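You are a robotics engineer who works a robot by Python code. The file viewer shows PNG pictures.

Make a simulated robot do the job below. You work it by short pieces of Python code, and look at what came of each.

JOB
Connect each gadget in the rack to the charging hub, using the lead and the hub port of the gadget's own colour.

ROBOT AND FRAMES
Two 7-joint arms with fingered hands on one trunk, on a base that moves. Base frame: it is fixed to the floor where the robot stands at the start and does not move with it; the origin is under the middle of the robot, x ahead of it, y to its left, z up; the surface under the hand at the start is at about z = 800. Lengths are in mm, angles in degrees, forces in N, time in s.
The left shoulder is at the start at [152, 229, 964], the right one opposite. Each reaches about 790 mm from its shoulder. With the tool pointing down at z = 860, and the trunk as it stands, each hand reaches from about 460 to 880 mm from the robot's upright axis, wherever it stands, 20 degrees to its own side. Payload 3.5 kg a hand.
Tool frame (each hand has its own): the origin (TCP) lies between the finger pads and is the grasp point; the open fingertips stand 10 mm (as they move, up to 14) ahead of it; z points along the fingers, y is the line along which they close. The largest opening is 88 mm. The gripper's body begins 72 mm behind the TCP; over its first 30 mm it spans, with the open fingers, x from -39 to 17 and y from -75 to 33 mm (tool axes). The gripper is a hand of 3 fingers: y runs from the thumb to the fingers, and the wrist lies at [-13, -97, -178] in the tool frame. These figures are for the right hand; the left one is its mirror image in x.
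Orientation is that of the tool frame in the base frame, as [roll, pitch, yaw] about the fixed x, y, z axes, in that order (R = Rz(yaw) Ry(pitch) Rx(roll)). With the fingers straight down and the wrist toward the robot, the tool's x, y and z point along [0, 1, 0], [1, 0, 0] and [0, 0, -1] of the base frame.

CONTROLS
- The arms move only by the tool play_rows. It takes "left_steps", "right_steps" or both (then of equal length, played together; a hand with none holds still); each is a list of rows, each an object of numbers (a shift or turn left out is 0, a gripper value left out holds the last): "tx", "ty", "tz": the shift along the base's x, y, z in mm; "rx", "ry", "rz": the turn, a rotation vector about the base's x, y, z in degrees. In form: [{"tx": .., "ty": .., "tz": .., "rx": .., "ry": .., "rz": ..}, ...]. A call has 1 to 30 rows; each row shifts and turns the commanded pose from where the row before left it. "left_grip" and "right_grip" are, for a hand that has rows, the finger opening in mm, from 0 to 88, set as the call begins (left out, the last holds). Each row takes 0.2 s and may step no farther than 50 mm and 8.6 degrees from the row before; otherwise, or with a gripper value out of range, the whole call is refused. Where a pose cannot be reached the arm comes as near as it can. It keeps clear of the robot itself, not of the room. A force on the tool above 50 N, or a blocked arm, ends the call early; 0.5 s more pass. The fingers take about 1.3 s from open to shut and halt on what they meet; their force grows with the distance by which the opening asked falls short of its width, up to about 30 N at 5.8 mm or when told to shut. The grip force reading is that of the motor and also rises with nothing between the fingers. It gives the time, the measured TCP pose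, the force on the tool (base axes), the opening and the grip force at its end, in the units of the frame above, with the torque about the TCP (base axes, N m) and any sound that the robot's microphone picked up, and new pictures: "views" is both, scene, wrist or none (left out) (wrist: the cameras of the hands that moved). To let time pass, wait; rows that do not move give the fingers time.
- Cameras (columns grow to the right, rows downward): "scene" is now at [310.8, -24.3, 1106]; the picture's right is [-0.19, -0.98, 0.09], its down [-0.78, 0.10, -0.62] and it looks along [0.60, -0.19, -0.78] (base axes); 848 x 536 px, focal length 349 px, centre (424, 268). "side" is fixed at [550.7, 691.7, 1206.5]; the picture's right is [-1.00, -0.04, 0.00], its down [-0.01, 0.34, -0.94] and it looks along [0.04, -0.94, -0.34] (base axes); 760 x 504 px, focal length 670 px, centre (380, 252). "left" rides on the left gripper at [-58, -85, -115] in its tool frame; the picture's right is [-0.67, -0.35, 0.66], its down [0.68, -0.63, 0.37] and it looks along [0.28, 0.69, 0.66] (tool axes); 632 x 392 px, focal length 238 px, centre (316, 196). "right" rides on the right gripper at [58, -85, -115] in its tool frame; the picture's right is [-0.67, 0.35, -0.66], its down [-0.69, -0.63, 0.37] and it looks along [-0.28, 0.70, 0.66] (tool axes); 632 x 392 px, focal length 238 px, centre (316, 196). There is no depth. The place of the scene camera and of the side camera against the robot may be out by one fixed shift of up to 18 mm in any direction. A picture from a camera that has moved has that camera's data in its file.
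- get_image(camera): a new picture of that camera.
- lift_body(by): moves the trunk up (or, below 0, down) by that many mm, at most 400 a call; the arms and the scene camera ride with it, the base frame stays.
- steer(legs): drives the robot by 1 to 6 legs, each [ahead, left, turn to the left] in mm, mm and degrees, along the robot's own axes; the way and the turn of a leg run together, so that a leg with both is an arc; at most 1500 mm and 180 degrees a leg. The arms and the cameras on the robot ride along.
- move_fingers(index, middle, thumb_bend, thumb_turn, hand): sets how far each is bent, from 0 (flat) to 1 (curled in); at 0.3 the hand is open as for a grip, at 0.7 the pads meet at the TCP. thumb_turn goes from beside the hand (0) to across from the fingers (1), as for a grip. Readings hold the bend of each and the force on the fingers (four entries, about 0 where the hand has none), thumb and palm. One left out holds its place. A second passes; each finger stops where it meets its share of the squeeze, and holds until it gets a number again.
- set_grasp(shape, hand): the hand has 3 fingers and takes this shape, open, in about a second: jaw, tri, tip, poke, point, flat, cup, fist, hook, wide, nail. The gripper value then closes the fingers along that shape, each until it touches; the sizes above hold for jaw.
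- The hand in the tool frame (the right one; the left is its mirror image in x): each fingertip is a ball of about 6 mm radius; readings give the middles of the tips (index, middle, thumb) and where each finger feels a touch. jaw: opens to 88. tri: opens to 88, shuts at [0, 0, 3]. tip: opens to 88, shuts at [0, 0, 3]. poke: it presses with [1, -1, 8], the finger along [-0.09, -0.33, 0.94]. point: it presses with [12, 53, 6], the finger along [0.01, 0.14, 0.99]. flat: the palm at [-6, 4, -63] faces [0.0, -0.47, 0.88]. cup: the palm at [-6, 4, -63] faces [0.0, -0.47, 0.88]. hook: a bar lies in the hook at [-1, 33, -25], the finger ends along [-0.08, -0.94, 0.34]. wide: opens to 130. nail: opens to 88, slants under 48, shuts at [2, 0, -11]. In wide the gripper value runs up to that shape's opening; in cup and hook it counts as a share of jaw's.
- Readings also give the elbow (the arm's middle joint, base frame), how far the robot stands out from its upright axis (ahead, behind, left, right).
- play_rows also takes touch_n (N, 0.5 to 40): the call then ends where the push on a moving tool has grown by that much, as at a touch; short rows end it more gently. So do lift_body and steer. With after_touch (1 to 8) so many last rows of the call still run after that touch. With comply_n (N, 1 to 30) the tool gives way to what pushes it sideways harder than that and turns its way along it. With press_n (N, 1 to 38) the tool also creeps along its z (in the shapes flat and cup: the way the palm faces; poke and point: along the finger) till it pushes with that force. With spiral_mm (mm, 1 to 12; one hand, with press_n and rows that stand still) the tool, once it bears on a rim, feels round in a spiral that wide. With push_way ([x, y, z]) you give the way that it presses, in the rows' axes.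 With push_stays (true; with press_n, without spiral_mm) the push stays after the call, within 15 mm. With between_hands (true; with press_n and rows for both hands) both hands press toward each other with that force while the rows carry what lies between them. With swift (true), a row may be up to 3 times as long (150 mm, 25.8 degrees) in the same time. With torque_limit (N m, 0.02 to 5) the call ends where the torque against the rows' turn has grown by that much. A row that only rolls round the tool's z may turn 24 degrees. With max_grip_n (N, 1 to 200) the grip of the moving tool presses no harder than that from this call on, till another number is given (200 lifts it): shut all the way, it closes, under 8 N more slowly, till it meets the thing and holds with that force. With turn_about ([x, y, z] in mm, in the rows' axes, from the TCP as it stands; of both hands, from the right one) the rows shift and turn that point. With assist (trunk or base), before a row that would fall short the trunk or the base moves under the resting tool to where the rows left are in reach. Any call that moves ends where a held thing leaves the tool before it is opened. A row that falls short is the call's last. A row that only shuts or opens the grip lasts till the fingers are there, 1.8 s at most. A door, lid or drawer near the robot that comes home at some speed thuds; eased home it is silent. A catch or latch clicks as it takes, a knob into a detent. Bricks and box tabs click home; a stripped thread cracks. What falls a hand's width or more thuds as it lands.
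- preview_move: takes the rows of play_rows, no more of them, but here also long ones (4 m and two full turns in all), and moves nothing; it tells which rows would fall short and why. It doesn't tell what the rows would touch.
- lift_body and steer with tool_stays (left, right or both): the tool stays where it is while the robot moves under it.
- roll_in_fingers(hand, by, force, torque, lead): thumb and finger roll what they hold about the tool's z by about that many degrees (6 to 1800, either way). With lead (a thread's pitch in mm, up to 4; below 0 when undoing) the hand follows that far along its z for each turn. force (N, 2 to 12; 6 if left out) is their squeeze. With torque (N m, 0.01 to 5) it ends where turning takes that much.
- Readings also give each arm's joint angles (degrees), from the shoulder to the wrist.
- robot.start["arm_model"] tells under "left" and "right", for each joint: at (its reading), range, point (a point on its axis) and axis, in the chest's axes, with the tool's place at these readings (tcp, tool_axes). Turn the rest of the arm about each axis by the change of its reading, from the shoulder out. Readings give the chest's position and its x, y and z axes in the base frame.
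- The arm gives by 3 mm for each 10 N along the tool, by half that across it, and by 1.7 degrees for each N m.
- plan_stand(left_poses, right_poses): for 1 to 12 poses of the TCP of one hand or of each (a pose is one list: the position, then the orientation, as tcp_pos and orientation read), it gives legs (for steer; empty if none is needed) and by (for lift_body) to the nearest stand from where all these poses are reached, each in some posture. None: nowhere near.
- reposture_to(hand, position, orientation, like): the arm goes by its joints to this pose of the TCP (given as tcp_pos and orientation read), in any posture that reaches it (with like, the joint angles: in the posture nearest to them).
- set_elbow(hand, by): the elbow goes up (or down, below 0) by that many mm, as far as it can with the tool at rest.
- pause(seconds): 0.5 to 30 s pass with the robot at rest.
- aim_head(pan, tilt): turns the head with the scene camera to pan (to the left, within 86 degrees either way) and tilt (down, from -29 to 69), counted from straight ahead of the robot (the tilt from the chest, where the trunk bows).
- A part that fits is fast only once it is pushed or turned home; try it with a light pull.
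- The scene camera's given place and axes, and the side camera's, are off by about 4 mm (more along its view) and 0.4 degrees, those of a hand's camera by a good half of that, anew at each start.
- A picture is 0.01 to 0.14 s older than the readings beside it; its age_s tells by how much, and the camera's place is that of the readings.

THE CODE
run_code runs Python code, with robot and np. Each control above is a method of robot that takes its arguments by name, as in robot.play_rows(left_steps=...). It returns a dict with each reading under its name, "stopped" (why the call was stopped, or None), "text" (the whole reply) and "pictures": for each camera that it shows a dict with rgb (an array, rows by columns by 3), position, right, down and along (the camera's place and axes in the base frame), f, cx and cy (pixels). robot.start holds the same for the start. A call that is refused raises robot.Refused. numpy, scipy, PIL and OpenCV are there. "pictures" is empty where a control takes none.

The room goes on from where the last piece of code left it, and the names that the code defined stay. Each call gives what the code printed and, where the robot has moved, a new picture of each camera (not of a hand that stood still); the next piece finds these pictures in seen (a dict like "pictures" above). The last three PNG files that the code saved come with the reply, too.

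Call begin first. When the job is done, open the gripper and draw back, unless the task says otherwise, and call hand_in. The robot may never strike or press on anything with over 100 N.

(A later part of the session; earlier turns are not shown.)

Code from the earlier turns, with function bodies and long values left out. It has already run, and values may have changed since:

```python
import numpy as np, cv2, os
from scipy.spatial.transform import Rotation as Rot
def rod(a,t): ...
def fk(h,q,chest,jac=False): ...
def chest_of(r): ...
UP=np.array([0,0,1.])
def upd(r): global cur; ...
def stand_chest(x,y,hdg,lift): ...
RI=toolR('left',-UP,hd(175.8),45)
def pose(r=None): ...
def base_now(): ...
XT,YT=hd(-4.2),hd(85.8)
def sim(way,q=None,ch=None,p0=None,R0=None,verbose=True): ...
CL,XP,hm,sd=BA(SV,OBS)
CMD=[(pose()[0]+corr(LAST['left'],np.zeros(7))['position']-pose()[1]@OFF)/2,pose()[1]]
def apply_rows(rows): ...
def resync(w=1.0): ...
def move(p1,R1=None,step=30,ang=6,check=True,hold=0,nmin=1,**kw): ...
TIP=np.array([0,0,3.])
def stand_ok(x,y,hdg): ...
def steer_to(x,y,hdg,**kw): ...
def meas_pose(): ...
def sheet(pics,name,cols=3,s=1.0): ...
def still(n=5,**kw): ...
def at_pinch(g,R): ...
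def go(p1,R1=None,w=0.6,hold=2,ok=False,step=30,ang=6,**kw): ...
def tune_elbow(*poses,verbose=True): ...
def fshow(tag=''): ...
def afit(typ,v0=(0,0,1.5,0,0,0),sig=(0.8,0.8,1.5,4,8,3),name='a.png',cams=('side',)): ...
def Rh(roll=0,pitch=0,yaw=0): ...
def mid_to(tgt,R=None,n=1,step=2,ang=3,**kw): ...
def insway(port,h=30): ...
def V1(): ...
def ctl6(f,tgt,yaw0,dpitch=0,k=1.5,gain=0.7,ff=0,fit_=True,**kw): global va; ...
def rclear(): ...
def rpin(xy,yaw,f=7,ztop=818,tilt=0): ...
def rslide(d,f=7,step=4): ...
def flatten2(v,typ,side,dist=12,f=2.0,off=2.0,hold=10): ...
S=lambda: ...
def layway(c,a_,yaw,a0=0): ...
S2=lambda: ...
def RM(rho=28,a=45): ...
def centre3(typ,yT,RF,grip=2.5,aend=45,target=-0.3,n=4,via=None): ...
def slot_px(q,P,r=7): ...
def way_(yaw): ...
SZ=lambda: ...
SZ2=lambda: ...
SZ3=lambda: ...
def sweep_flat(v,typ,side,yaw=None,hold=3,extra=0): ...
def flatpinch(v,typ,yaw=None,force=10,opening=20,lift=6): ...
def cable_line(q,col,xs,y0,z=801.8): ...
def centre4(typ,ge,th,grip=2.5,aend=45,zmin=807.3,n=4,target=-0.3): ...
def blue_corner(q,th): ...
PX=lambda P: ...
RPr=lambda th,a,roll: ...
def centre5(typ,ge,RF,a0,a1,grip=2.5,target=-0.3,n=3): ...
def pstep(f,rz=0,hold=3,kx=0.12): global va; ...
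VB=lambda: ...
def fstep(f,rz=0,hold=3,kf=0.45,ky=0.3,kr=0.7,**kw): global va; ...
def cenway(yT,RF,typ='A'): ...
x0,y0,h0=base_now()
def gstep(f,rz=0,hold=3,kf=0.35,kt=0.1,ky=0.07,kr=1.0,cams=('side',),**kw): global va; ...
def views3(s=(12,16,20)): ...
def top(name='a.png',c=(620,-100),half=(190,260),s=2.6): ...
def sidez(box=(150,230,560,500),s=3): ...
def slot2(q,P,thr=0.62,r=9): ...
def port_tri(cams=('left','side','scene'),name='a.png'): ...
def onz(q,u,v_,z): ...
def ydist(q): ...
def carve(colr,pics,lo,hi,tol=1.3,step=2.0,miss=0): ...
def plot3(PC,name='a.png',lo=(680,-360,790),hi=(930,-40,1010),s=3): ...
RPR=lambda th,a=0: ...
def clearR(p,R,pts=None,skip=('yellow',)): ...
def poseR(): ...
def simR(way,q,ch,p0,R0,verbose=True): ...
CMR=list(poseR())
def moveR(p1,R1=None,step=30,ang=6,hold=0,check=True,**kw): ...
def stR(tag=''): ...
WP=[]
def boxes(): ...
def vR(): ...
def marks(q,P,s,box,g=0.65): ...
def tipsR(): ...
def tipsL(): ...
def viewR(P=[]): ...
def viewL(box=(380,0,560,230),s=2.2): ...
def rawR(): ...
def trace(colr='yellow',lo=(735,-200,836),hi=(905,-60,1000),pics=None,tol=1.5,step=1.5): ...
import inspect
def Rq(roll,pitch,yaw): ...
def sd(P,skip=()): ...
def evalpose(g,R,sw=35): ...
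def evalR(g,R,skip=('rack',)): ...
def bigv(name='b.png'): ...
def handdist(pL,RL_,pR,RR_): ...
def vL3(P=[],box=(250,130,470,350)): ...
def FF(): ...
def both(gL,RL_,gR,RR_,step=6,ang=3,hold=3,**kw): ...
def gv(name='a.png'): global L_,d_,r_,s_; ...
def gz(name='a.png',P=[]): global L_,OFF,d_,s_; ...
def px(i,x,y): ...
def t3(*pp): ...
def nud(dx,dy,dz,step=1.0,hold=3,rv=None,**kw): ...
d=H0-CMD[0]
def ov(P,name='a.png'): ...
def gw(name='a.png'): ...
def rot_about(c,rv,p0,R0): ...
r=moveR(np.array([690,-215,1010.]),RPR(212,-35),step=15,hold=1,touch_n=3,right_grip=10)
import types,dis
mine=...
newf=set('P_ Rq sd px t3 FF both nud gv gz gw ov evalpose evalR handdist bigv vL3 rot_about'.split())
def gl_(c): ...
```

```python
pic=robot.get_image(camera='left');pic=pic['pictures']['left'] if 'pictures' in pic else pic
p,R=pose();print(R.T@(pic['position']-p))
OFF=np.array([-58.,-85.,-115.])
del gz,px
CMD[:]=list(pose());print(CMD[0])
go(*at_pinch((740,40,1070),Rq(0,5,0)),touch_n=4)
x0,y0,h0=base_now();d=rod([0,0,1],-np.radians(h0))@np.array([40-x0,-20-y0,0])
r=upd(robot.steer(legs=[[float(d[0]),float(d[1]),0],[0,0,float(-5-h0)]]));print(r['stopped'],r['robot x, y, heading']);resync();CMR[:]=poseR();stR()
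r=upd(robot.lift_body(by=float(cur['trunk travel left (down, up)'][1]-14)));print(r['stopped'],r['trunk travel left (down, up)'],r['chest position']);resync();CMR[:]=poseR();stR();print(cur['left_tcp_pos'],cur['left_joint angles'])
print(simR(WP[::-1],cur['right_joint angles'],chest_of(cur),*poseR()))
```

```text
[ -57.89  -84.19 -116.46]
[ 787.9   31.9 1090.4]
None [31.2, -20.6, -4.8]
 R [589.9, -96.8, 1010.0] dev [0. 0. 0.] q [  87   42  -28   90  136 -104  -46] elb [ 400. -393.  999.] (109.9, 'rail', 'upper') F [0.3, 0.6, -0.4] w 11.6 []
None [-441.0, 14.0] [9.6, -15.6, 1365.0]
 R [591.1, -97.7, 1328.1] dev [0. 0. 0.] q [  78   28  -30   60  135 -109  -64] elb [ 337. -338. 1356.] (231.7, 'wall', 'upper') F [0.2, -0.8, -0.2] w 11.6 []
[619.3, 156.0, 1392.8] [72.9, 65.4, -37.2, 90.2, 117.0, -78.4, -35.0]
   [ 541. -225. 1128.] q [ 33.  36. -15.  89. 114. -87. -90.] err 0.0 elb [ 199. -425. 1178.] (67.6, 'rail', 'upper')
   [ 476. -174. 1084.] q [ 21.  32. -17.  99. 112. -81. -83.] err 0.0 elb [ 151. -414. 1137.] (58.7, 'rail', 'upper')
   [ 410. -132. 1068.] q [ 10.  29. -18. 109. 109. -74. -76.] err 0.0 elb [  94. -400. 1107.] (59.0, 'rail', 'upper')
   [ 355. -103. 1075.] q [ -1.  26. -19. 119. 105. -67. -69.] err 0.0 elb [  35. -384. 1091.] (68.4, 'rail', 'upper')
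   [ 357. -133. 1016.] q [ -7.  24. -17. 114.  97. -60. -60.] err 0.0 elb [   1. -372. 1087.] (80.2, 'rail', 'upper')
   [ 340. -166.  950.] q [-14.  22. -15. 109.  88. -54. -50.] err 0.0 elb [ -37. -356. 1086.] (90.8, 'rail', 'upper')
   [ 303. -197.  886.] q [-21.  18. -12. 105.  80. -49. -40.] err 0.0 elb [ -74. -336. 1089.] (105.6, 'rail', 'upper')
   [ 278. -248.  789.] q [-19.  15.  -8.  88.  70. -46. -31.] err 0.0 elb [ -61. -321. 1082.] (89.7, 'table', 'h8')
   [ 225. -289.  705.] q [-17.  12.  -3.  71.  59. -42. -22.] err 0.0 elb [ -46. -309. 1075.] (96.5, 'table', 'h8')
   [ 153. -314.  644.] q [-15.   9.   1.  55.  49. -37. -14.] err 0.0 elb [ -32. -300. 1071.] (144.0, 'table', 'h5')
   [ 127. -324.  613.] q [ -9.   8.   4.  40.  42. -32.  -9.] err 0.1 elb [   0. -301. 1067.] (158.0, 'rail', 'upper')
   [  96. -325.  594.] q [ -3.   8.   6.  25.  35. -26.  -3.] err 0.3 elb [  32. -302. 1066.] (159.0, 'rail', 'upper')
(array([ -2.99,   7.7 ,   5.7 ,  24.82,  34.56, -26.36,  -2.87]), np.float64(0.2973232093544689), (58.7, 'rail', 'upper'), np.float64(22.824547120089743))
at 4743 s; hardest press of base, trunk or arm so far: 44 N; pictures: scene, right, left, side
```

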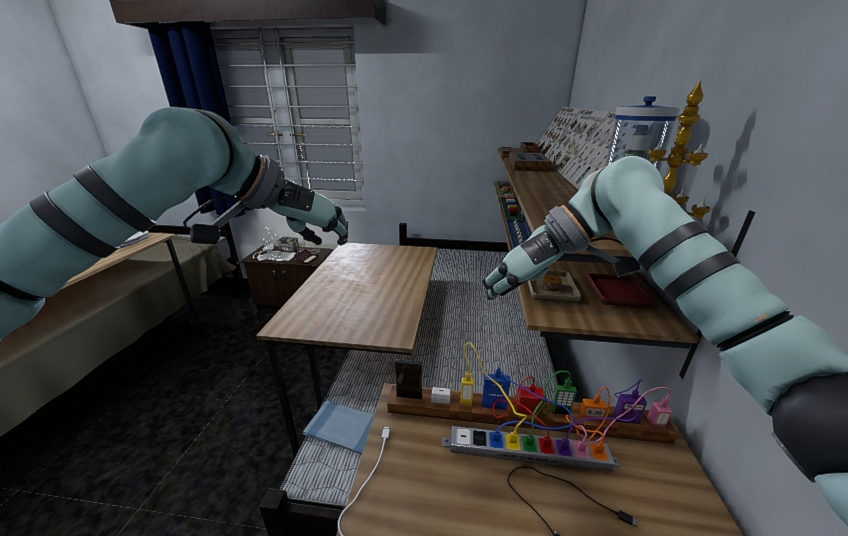

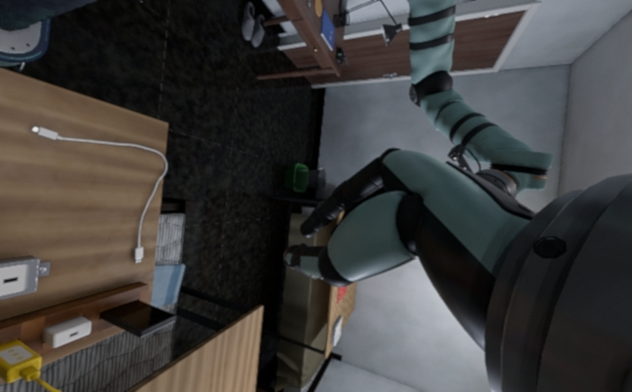

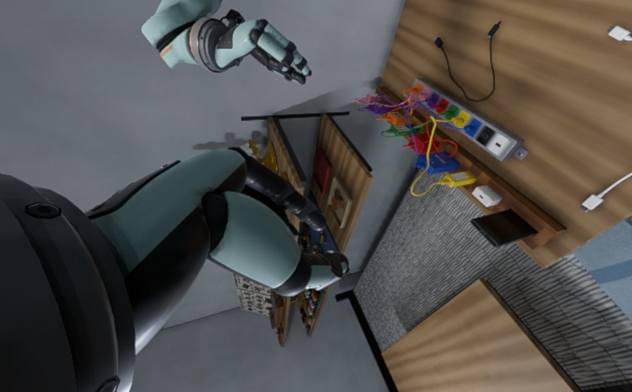

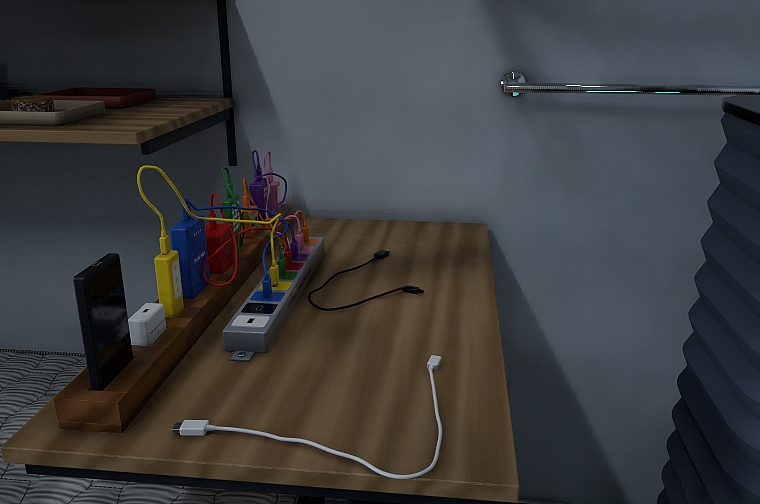

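```python
ok=True
for p1,R1 in [((CMR[0]+WP[-1][0])/2,None)]+list(WP[::-1]):
    if R1 is None: R1=Rot.from_rotvec(Rot.from_matrix(WP[-1][1]@CMR[1].T).as_rotvec()/2).as_matrix()@CMR[1]
    r=moveR(np.array(p1,float),R1,step=25,ang=6,hold=1,touch_n=12);c=stR()
    if r['stopped'] or c[0]<25: ok=False;break
print(ok)
pp,Rp,_=fk('right',np.array([2,8,0,11,32,-21,6.]),chest_of(cur));print(pp,Rot.from_matrix(Rp).as_euler('xyz',degrees=True),cur['stands out'])
```

```text
R [563.2, -162.2, 1229.4] dev [-2.9 -1.   1.3] q [ 54  36 -24  83 123 -96 -71] elb [ 276. -403. 1254.] (137.6, 'rail', 'upper') F [-0.7, 1.3, -0.7] w 11.6 []
 R [537.7, -227.7, 1127.8] dev [-3.3 -3.  -0.3] q [ 32  37 -15  91 114 -87 -88] elb [ 196. -430. 1178.] (63.1, 'rail', 'upper') F [0.2, 0.0, 0.2] w 11.6 []
 R [474.9, -176.3, 1084.0] dev [-0.8 -2.2 -0.2] q [ 21  32 -16 100 111 -81 -82] elb [ 147. -418. 1141.] (58.2, 'rail', 'upper') F [0.3, -0.2, 0.0] w 11.6 []
 R [408.4, -133.1, 1067.6] dev [-1.6 -1.4 -0.3] q [  9  29 -18 110 108 -74 -76] elb [  88. -401. 1106.] (67.1, 'rail', 'upper') F [-0.1, 0.3, -0.3] w 11.6 []
 R [353.5, -102.0, 1076.4] dev [-1.4  1.3  0.9] q [ -2  25 -18 120 104 -68 -68] elb [  30. -379. 1090.] (80.5, 'rail', 'upper') F [-0.1, 0.3, -0.2] w 11.6 []
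 R [356.8, -133.0, 1017.2] dev [-0.4  0.3  1.2] q [ -8  23 -16 115  96 -62 -59] elb [  -6. -368. 1085.] (91.9, 'rail', 'upper') F [-0.4, 0.0, 0.5] w 11.6 []
 R [339.4, -166.3, 948.9] dev [-0.5  0.1 -1.4] q [-15  20 -14 110  87 -56 -50] elb [ -39. -347. 1089.] (107.4, 'rail', 'upper') F [-0.3, -0.5, -0.7] w 11.6 []
 R [302.0, -195.6, 888.6] dev [-0.7  1.9  2.5] q [-22  18 -12 105  79 -50 -40] elb [ -76. -333. 1092.] (122.6, 'rail', 'upper') F [0.0, 0.0, 0.2] w 11.6 []
 R [276.9, -248.3, 789.6] dev [-1.5 -0.5  0.4] q [-20  13  -7  88  70 -47 -32] elb [ -61. -311. 1082.] (91.1, 'table', 'h8') F [0.1, 0.3, 0.0] w 11.6 []
 R [226.4, -288.7, 709.4] dev [0.9 0.6 4. ] q [-17  13  -5  72  59 -41 -20] elb [ -49. -317. 1079.] (128.1, 'table', 'h5') F [0.1, 0.0, 0.9] w 11.6 []
 R [151.5, -315.7, 645.8] dev [-1.8 -1.5  2. ] q [-15  12  -5  55  50 -35 -10] elb [ -36. -314. 1076.] (143.9, 'rail', 'upper') F [-0.7, -0.3, -0.6] w 11.6 []
 R [125.6, -324.3, 616.7] dev [-1.3  0.   3.4] q [-10  11  -4  41  44 -30  -3] elb [  -5. -314. 1073.] (147.8, 'rail', 'upper') F [-0.6, -0.3, 0.5] w 11.6 []
 R [96.6, -323.6, 594.7] dev [0.5 1.2 0.9] q [ -2   9  -3  22  40 -24  -1] elb [  38. -308. 1072.] (155.5, 'rail', 'upper') F [-0.3, 0.6, 0.0] w 11.6 []
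True
[  61.01 -317.37  588.52] [-140.09    1.49   58.58] [580.0, 263.0, 526.0, 386.0]
at 4794 s; hardest press of base, trunk or arm so far: 44 N; pictures: scene, right, side
```

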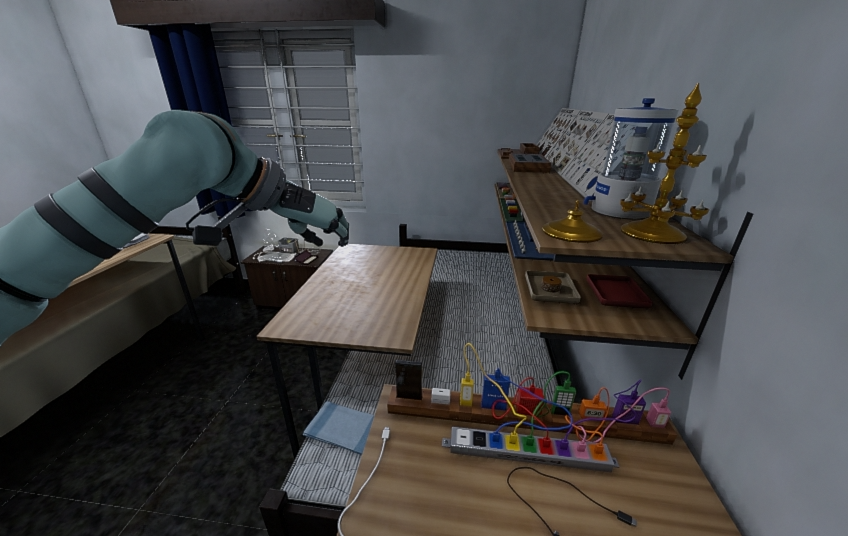

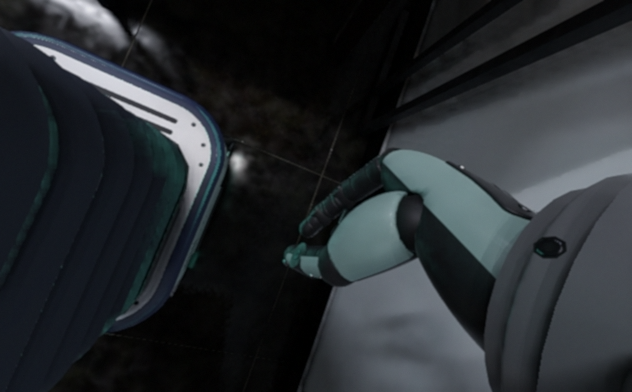

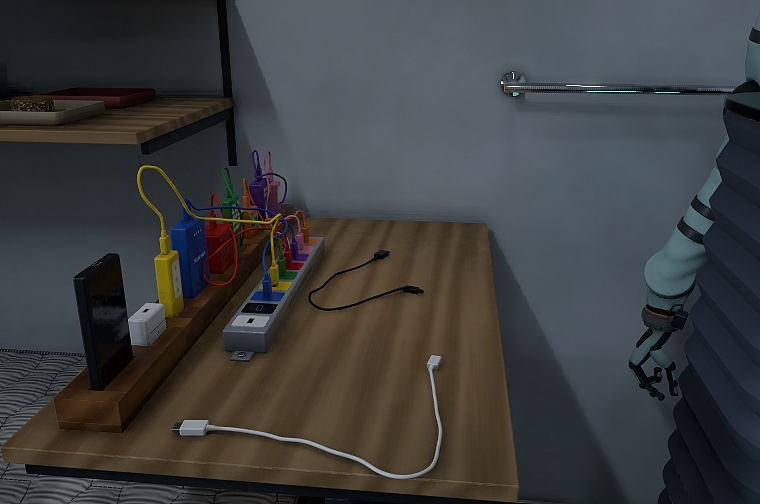

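```python
try: r=moveR(pp+[8,0,1],Rp,step=15,ang=4,hold=1,touch_n=12)
except RuntimeError as e: print(e)
stR();print(cur['stands out'])
r=upd(robot.lift_body(by=-241.));print(r['stopped'],r['trunk travel left (down, up)'],r['chest position']);resync();CMR[:]=poseR();stR();print(cur['left_tcp_pos'],cur['left_joint angles'],cur['stands out'])
upd(robot.aim_head(pan=12,tilt=45))
print(stand_ok(107.6,-106.8,-28.5))
ch=stand_chest(107.6,-106.8,-28.5,150);print(ch[0])
```

```text
R [68.5, -315.9, 590.4] dev [-0.5  1.5  0.9] q [  1   8  -3  15  31 -24  12] elb [  53. -303. 1068.] (161.8, 'rail', 'upper') F [0.1, 1.0, 0.7] w 11.6 []
[580.0, 263.0, 526.0, 372.0]
None [-200.0, 255.0] [57.6, -19.9, 1121.3]
 R [68.2, -318.0, 349.4] dev [0. 0. 0.] q [ -6   7   2  38  26 -32  17] elb [  13. -300.  822.] (194.3, 'rail', 'upper') F [0.6, 0.6, -0.3] w 11.6 []
[616.7, 156.0, 1156.3] [76.6, 74.1, -29.2, 102.6, 118.6, -80.9, -26.6] [579.0, 263.0, 549.0, 370.0]
True
[ 126.46 -118.18 1121.  ]
at 4801 s; hardest press of base, trunk or arm so far: 44 N; pictures: scene, right, left, side
```

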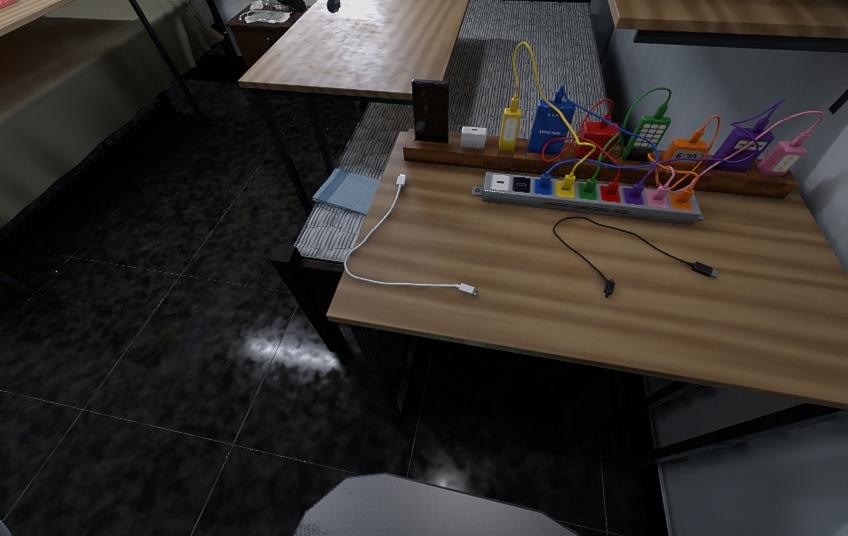

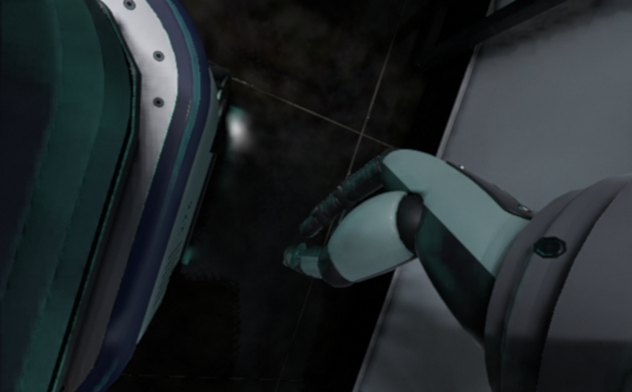

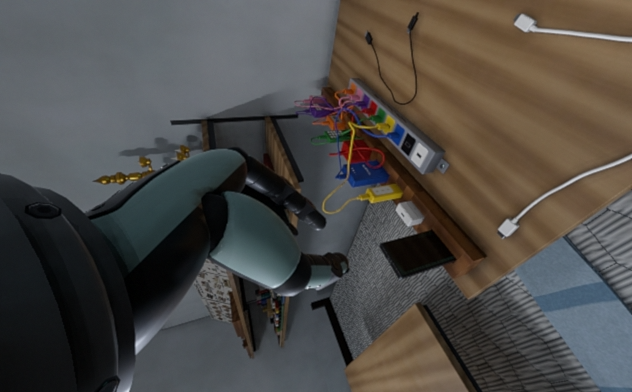

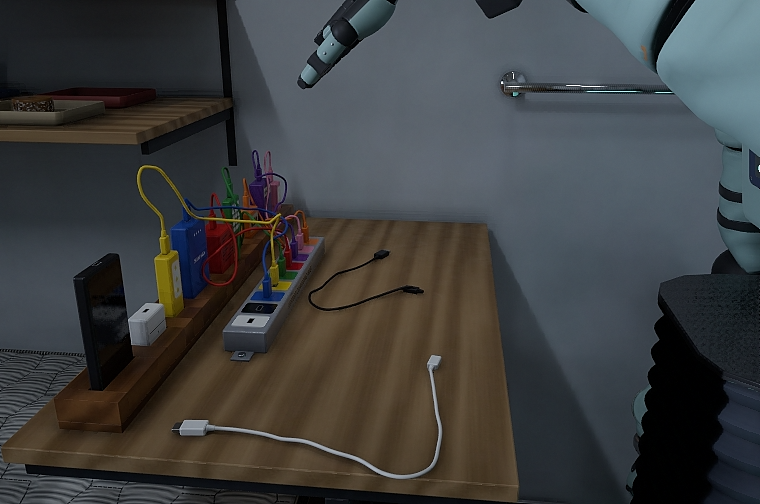

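```python
steer_to(107.6,-106.8,-28.5);CMR[:]=poseR();stR();print(cur['left_tcp_pos'],cur['left_orientation'],cur['left_joint angles'],cur['left_elbow'])
col,typ,port='yellow','A','hyellow';P=XP[port]
way=[at_pinch(P+[-110,30,200],RI),at_pinch(P+[-60,4,78],RI),at_pinch(P+[-22,2,40],RI),at_pinch(P+[0,0,18],RI)]
sim(way)
```

```text
steer None [114.9, -104.3, -28.0] [579.0, 263.0, 550.0, 370.0]
 R [24.9, -394.4, 348.5] dev [0. 0. 0.] q [ -6   7   2  38  25 -32  17] elb [ -11. -357.  821.] (116.8, 'rail', 'upper') F [-0.5, 0.2, -0.1] w 11.6 []
[717.4, -171.6, 1154.4] [179.9, -39.8, -22.1] [76.4, 74.1, -29.2, 102.6, 118.6, -80.8, -26.6] [572.4, 188.7, 1152.6]
   [ 617.31 -171.79 1032.87] q [ 65.  75. -39. 140.  74. -82.  25.] err 0.1 elb [ 562.  210. 1114.] (217.0, 'hub', 'h12')
   [ 667.31 -197.79  910.87] q [ 51.  63. -46. 125.  48. -67.  14.] err 0.1 elb [ 553.  194. 1027.] (84.6, 'hub', 'h12')
   [ 705.31 -199.79  872.87] q [ 49.  61. -48. 115.  44. -57.   6.] err 0.1 elb [ 550.  189. 1013.] (37.4, 'hub', 'h12')
   [ 727.31 -201.79  850.87] q [ 49.  59. -49. 108.  42. -51.   2.] err 0.1 elb [ 550.  182. 1005.] (15.4, 'hub', 'h12')
at 4804 s; hardest press of base, trunk or arm so far: 44 N; pictures: scene, right, left, side
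```

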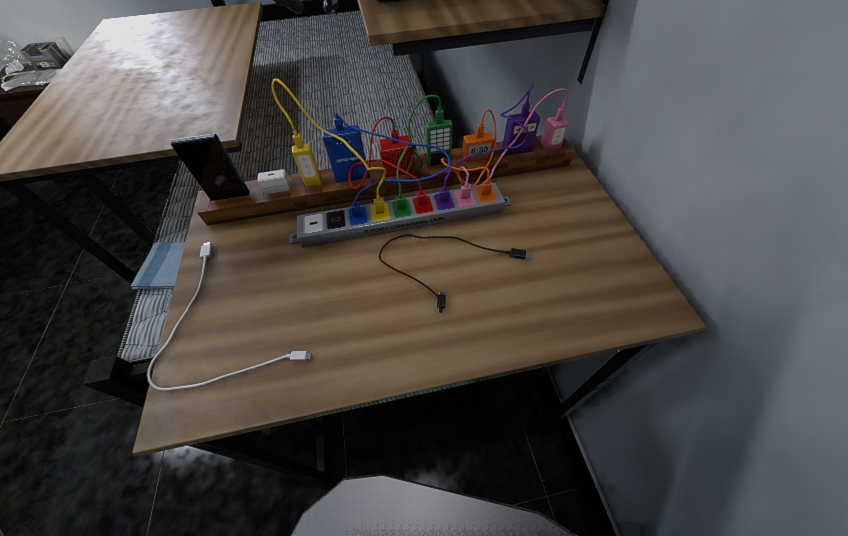

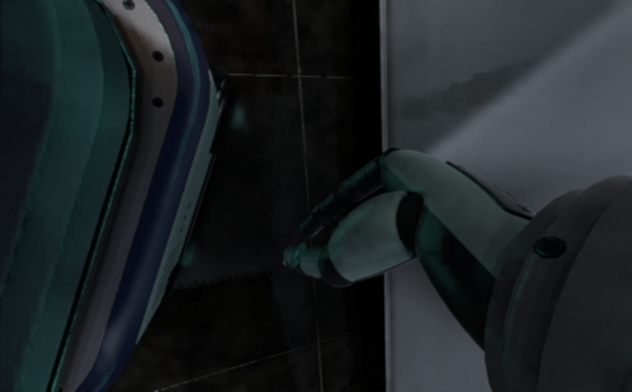

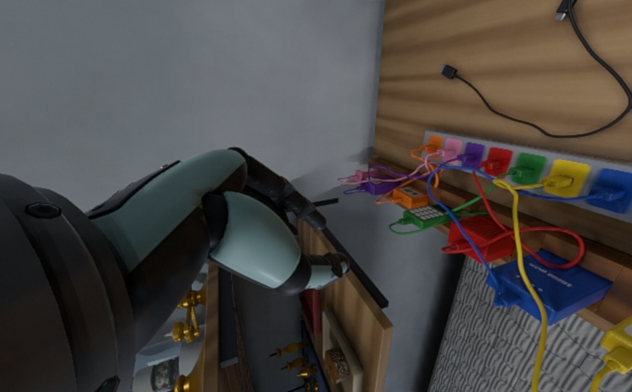

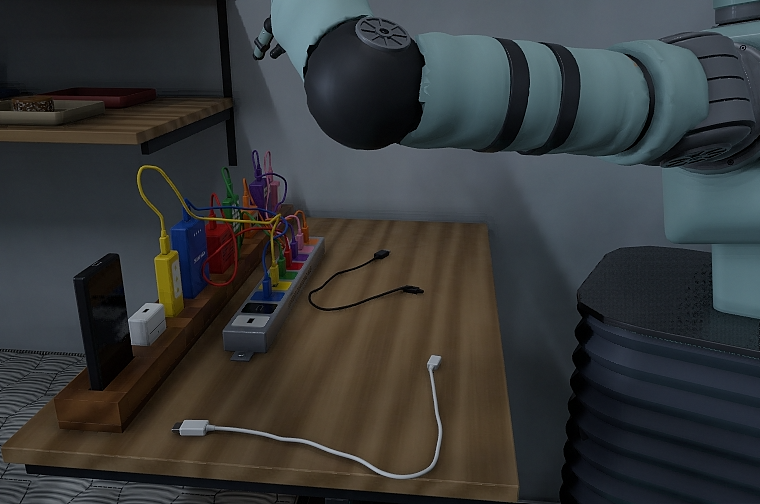

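```python
go(*at_pinch(P+[-75,20,190],RI),touch_n=5,left_grip=26);go(*at_pinch(P+[-62,4,85],RI),touch_n=3)
tune_elbow(*insway(port,40))
go(*at_pinch(P+[-30,2,48],RI),touch_n=2,step=8)
va=afit(typ,v0=(0,0,6,5,0,0),sig=(0.8,0.8,3,6,8,3),cams=('side','scene'));fshow()
sheet(views3(),'b.png',3)
```

```text
elbow: q3 -70 score 52 dz 85 [ 70  73 -70 128  42 -60  30] 1106
afit port [-0.3 -0.2] depth 5.2 tilt [ 2.7  0.5 -1.1] sd [0.1 0.1 0.1 0.4 0.5 0.7]
 mid [-30.   -1.1  47. ] line y0 r1 gz 47.3 F [ 0.2  0.4 -0.1] hand [ 0. -0. -0.] ff 0.1
at 4819 s; hardest press of base, trunk or arm so far: 44 N; pictures: scene, left, side, a.png, b.png
```

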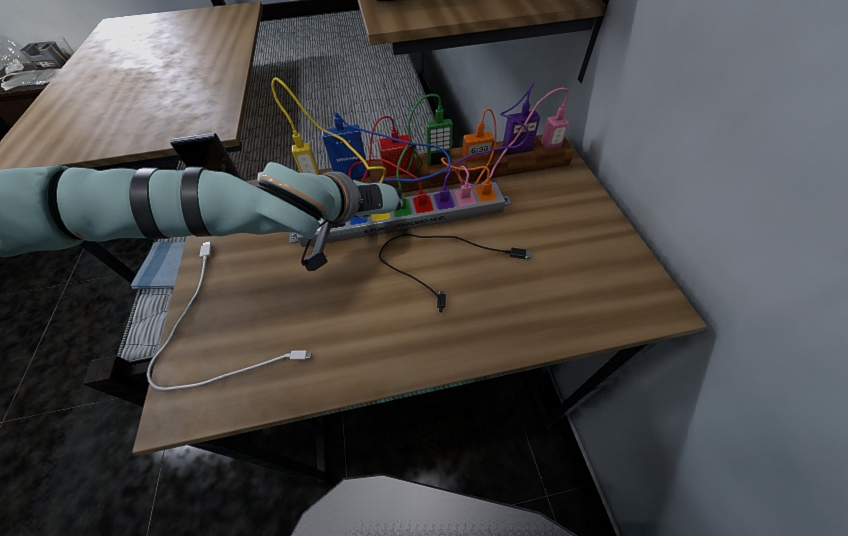

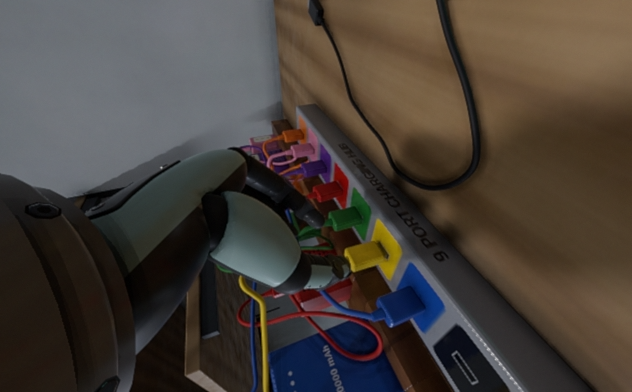

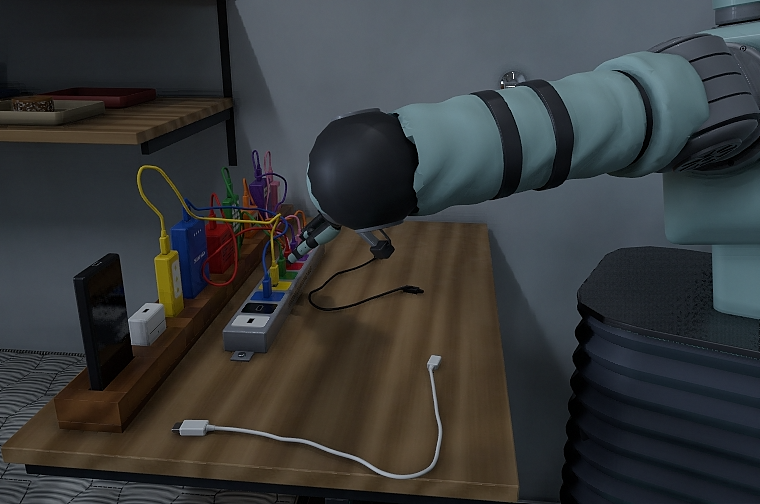

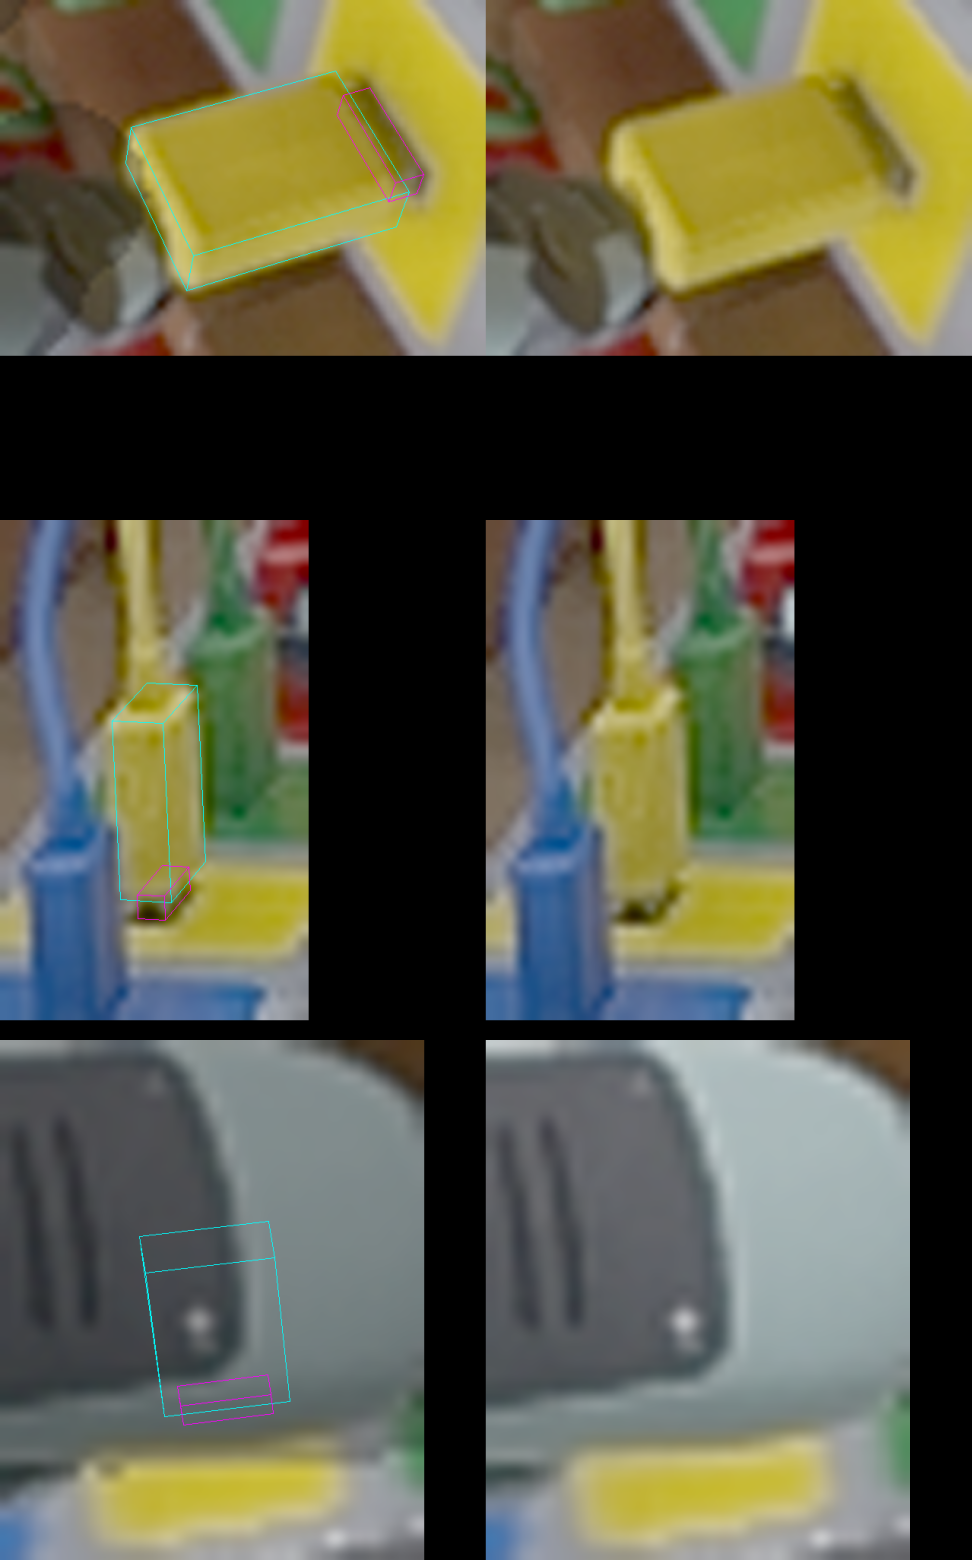

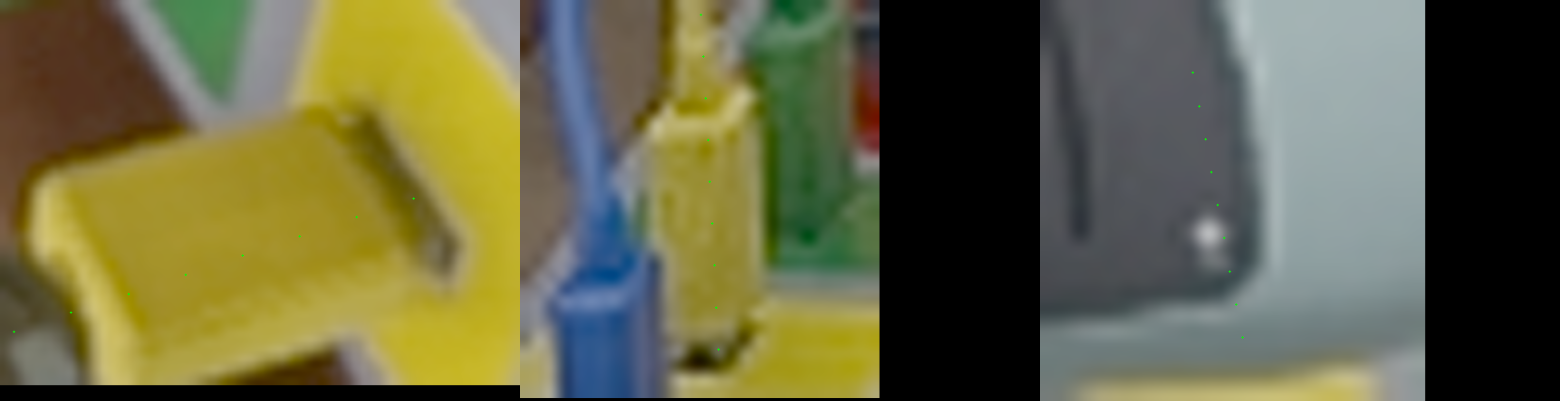

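```python
Rr=Rh(0,13,0)
mid_to((-16,-0.9,42),Rr,step=3,touch_n=2);mid_to((-6,-0.9,28),Rr,step=2,touch_n=2);mid_to((-0.3,-0.9,19.5),Rr,step=1.5,touch_n=2);mid_to((-0.3,-0.9,19.5),Rr,step=1.5,touch_n=2)
v1=views3();ims=V1()
sheet(v1+ims,'b.png',2)
```

```text
mid_to mid [-15.4  -0.   43.6] line y1 r1 gz 44.1 F [ 0.1 -0.2  0.4] hand [ 0. 13. -0.] ff 0.1  
mid_to mid [-6.4 -0.2 25.9] line y1 r1 gz 26.4 F [0.1 0.3 0. ] hand [ 0. 13. -0.] ff 0.0  
mid_to mid [ 0.3  0.2 20.6] line y1 r1 gz 21.1 F [ 0.4 -0.3  0. ] hand [ 0. 13. -0.] ff 0.1  
mid_to mid [-2.1 -2.2 18.6] line y1 r1 gz 19.1 F [-0.2  0.3 -0.1] hand [ 0. 13. -0.] ff 0.1
at 4827 s; hardest press of base, trunk or arm so far: 44 N; pictures: scene, left, side, b.png
```

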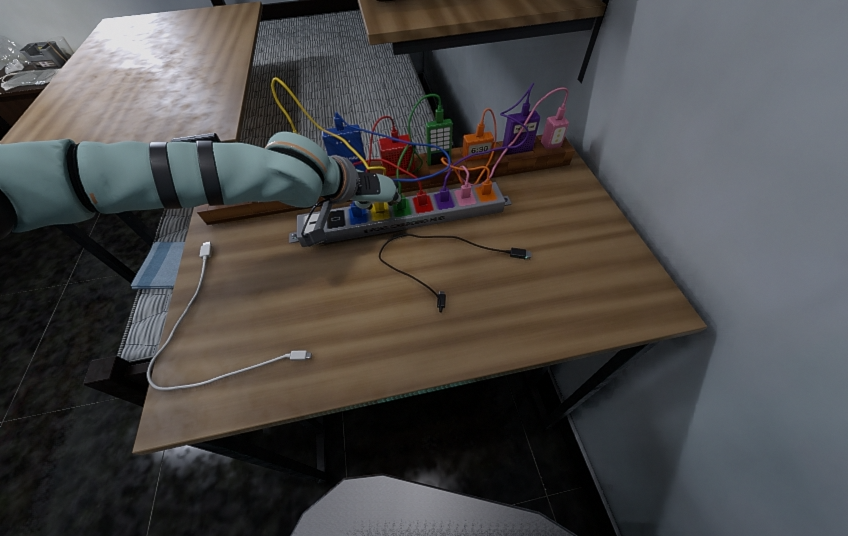

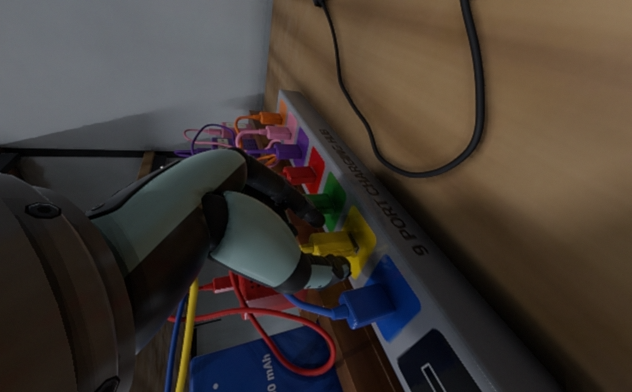

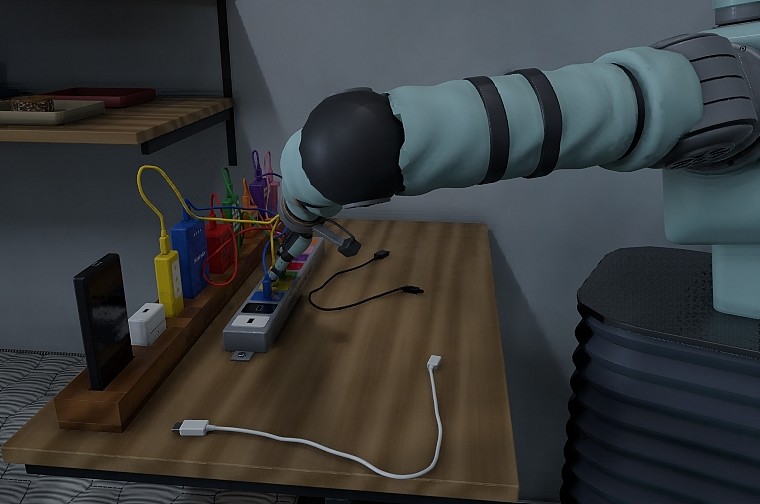

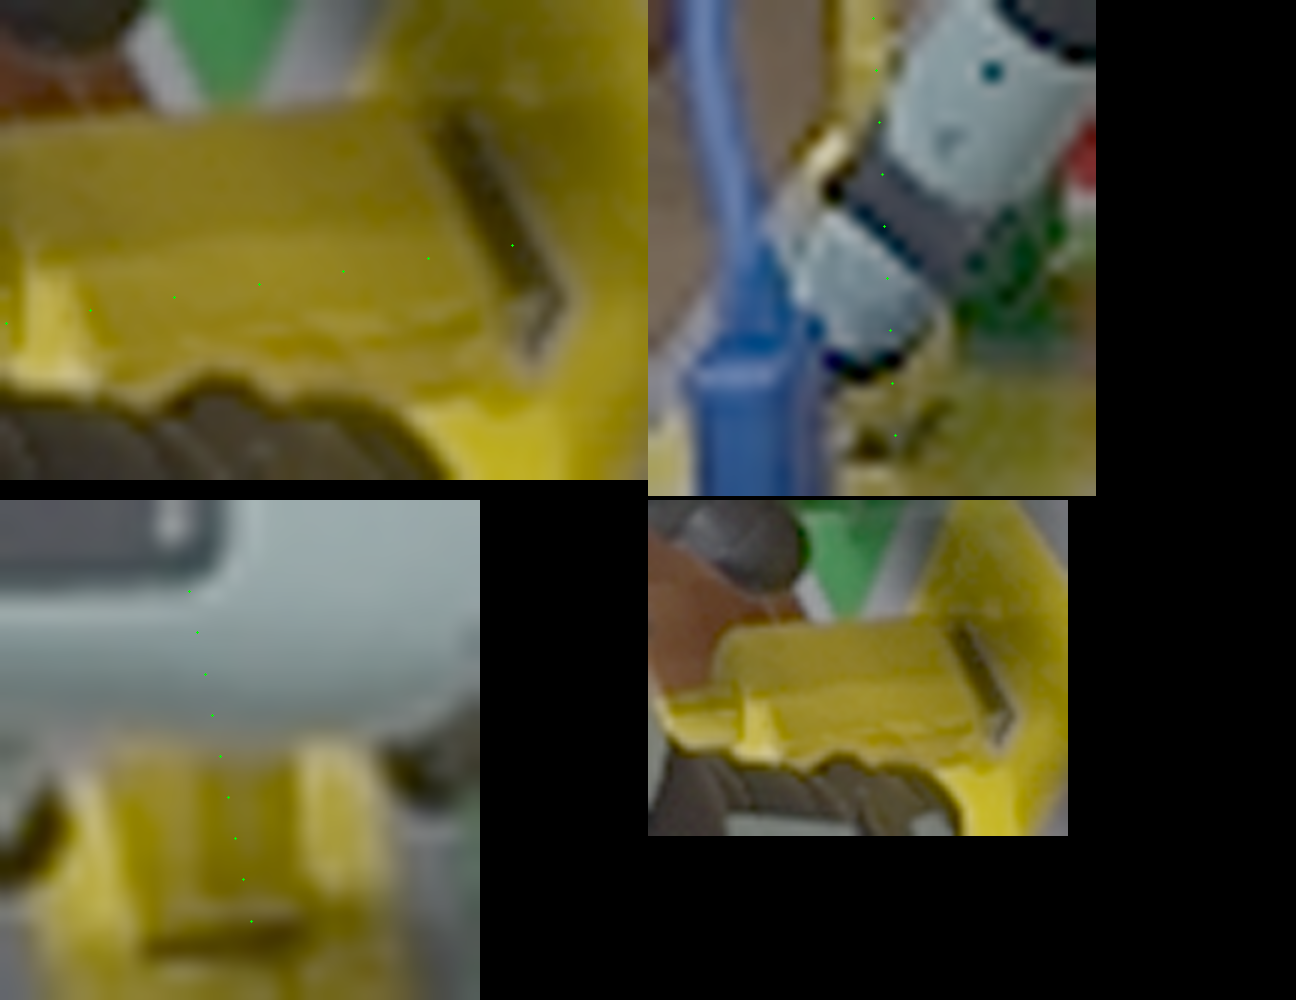

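```python
move(CMD[0]+XT*1.0+YT*0.8+UP*0.6,None,step=0.7,hold=3,views='wrist');fshow()
still(8,left_grip=0,max_grip_n=7);s=fshow('closed');print(cur['left_fingertips'],cur['left_width'],cur['left_finger forces'])
va=afit(typ,v0=va,name=None);ims=V1();sheet(views3(),'b.png',3)
```

```text
mid [-0.6 -1.2 19.2] line y1 r1 gz 19.7 F [-0.7  0.3  0.3] hand [ 0. 13. -0.] ff 1.2  
closed mid [-0.7  0.1 19. ] line y0 r0 gz 19.4 F [-0.   0.8  0.1] hand [ 0. 13. -0.] ff 6.6  
[[-0.2, 10.4, 3.4], [7.2, -2.0, -49.4], [0.0, -13.5, 3.3]] 10.3 [6.6, 0.0, 0.1, 0.0, 7.9, 0.0]
afit port [-0.7  0.3] depth 4.8 tilt [3.9 3.6 1.4] sd [0.2 0.2 0.1 0.8 0.8 1. ]
at 4830 s; hardest press of base, trunk or arm so far: 44 N; pictures: scene, left, side, b.png
```

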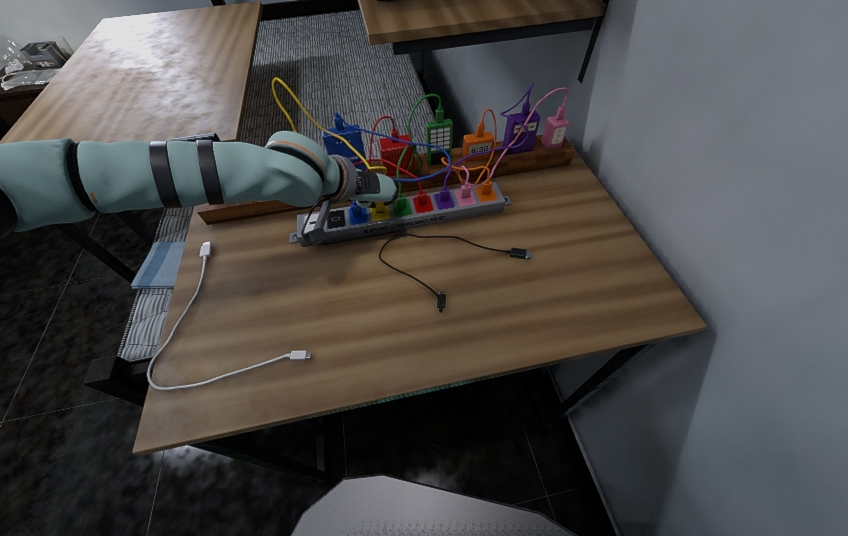

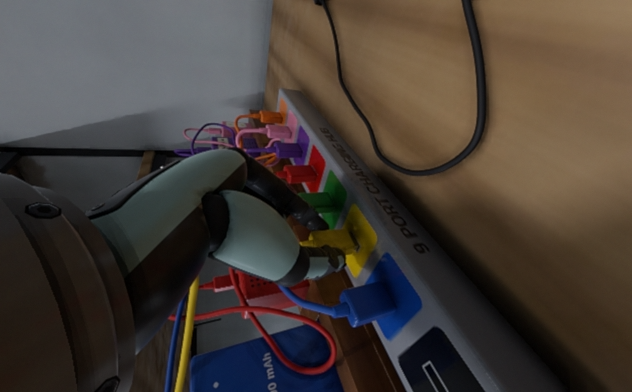

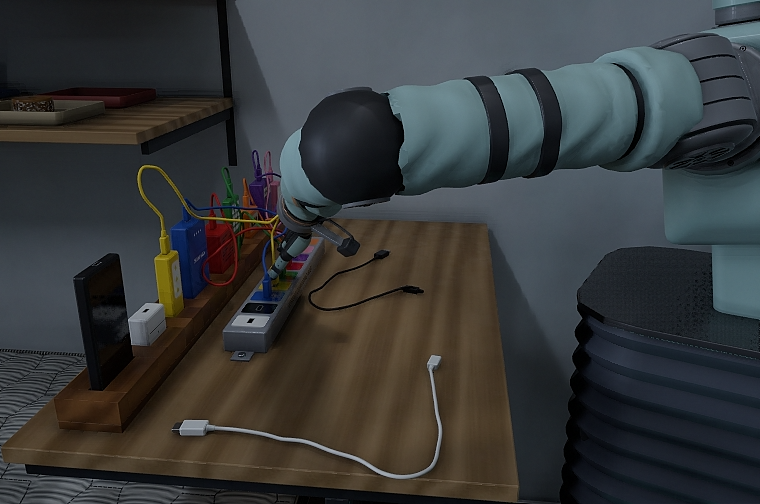

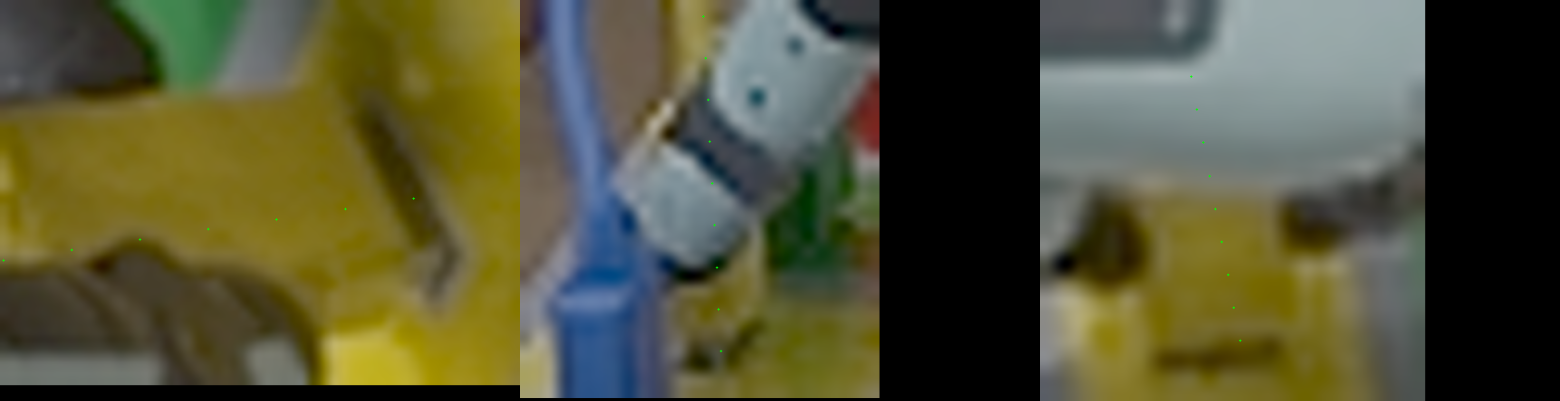

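```python
tgt=np.array([-0.5,0.1]);yaw0=0.
ctl6(3.2,tgt,yaw0,dpitch=2,k=1.2,gain=0.5,fit_=False)
snapped=ctl6(4,tgt,yaw0,k=1,gain=0.5,fit_=False,left_grip=0,max_grip_n=11)
for f_ in (5,7,9,10.5,11.5,12.5):
    if snapped: break
    snapped=ctl6(f_,tgt,yaw0,fit_=False,k=1,gain=0.5)
print(snapped);va=afit(typ,v0=np.r_[0,0,8 if snapped else 5,0,0,0],name=None);sheet(views3(),'b.png',3)
```

```text
f3.2 mid [-0.6 -1.3 18.8] line y-2 r2 gz 18.7 F [-0.3  1.1  3.5] hand [ 1. 15.  0.] ff 7.1  
f4.0 mid [-0.3 -1.3 18.1] line y-0 r5 gz 18.5 F [0.1 0.4 3.4] hand [ 1. 15.  1.] ff 11.0  
f5.0 mid [-2.4 -1.  18.2] line y-2 r4 gz 18.2 F [ 0.  -0.6  5.2] hand [ 1. 15.  1.] ff 12.0  
f7.0 mid [-2.8 -0.3 17.6] line y-1 r3 gz 17.7 F [-0.6 -0.4  6.4] hand [-0. 15.  2.] ff 11.9  
f9.0 mid [ 1.1  0.6 15.6] line y-0 r3 gz 15.8 F [-0.8 -0.1  8.1] hand [-1. 15.  3.] ff 11.5  
f10.5 mid [-0.6  0.4 14.1] line y-0 r2 gz 14.5 F [-0.9  1.3  9. ] hand [-1. 15.  3.] ff 11.1  
f11.5 mid [-1.   0.2 13.7] line y0 r3 gz 14.1 F [-0.8  1.7 11.6] hand [ 1. 15.  3.] ff 10.8  
f12.5 mid [-2.5  1.7 13.4] line y4 r3 gz 13.2 F [-0.7  1.7 12.3] hand [ 3. 15.  3.] ff 10.6  
False
afit port [-0.8  0.9] depth 4.3 tilt [-0.3 -0.3  0.4] sd [0.2 0.2 0.3 1.1 1.  1.6]
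at 4842 s; hardest press of base, trunk or arm so far: 44 N; pictures: scene, left, side, b.png
```

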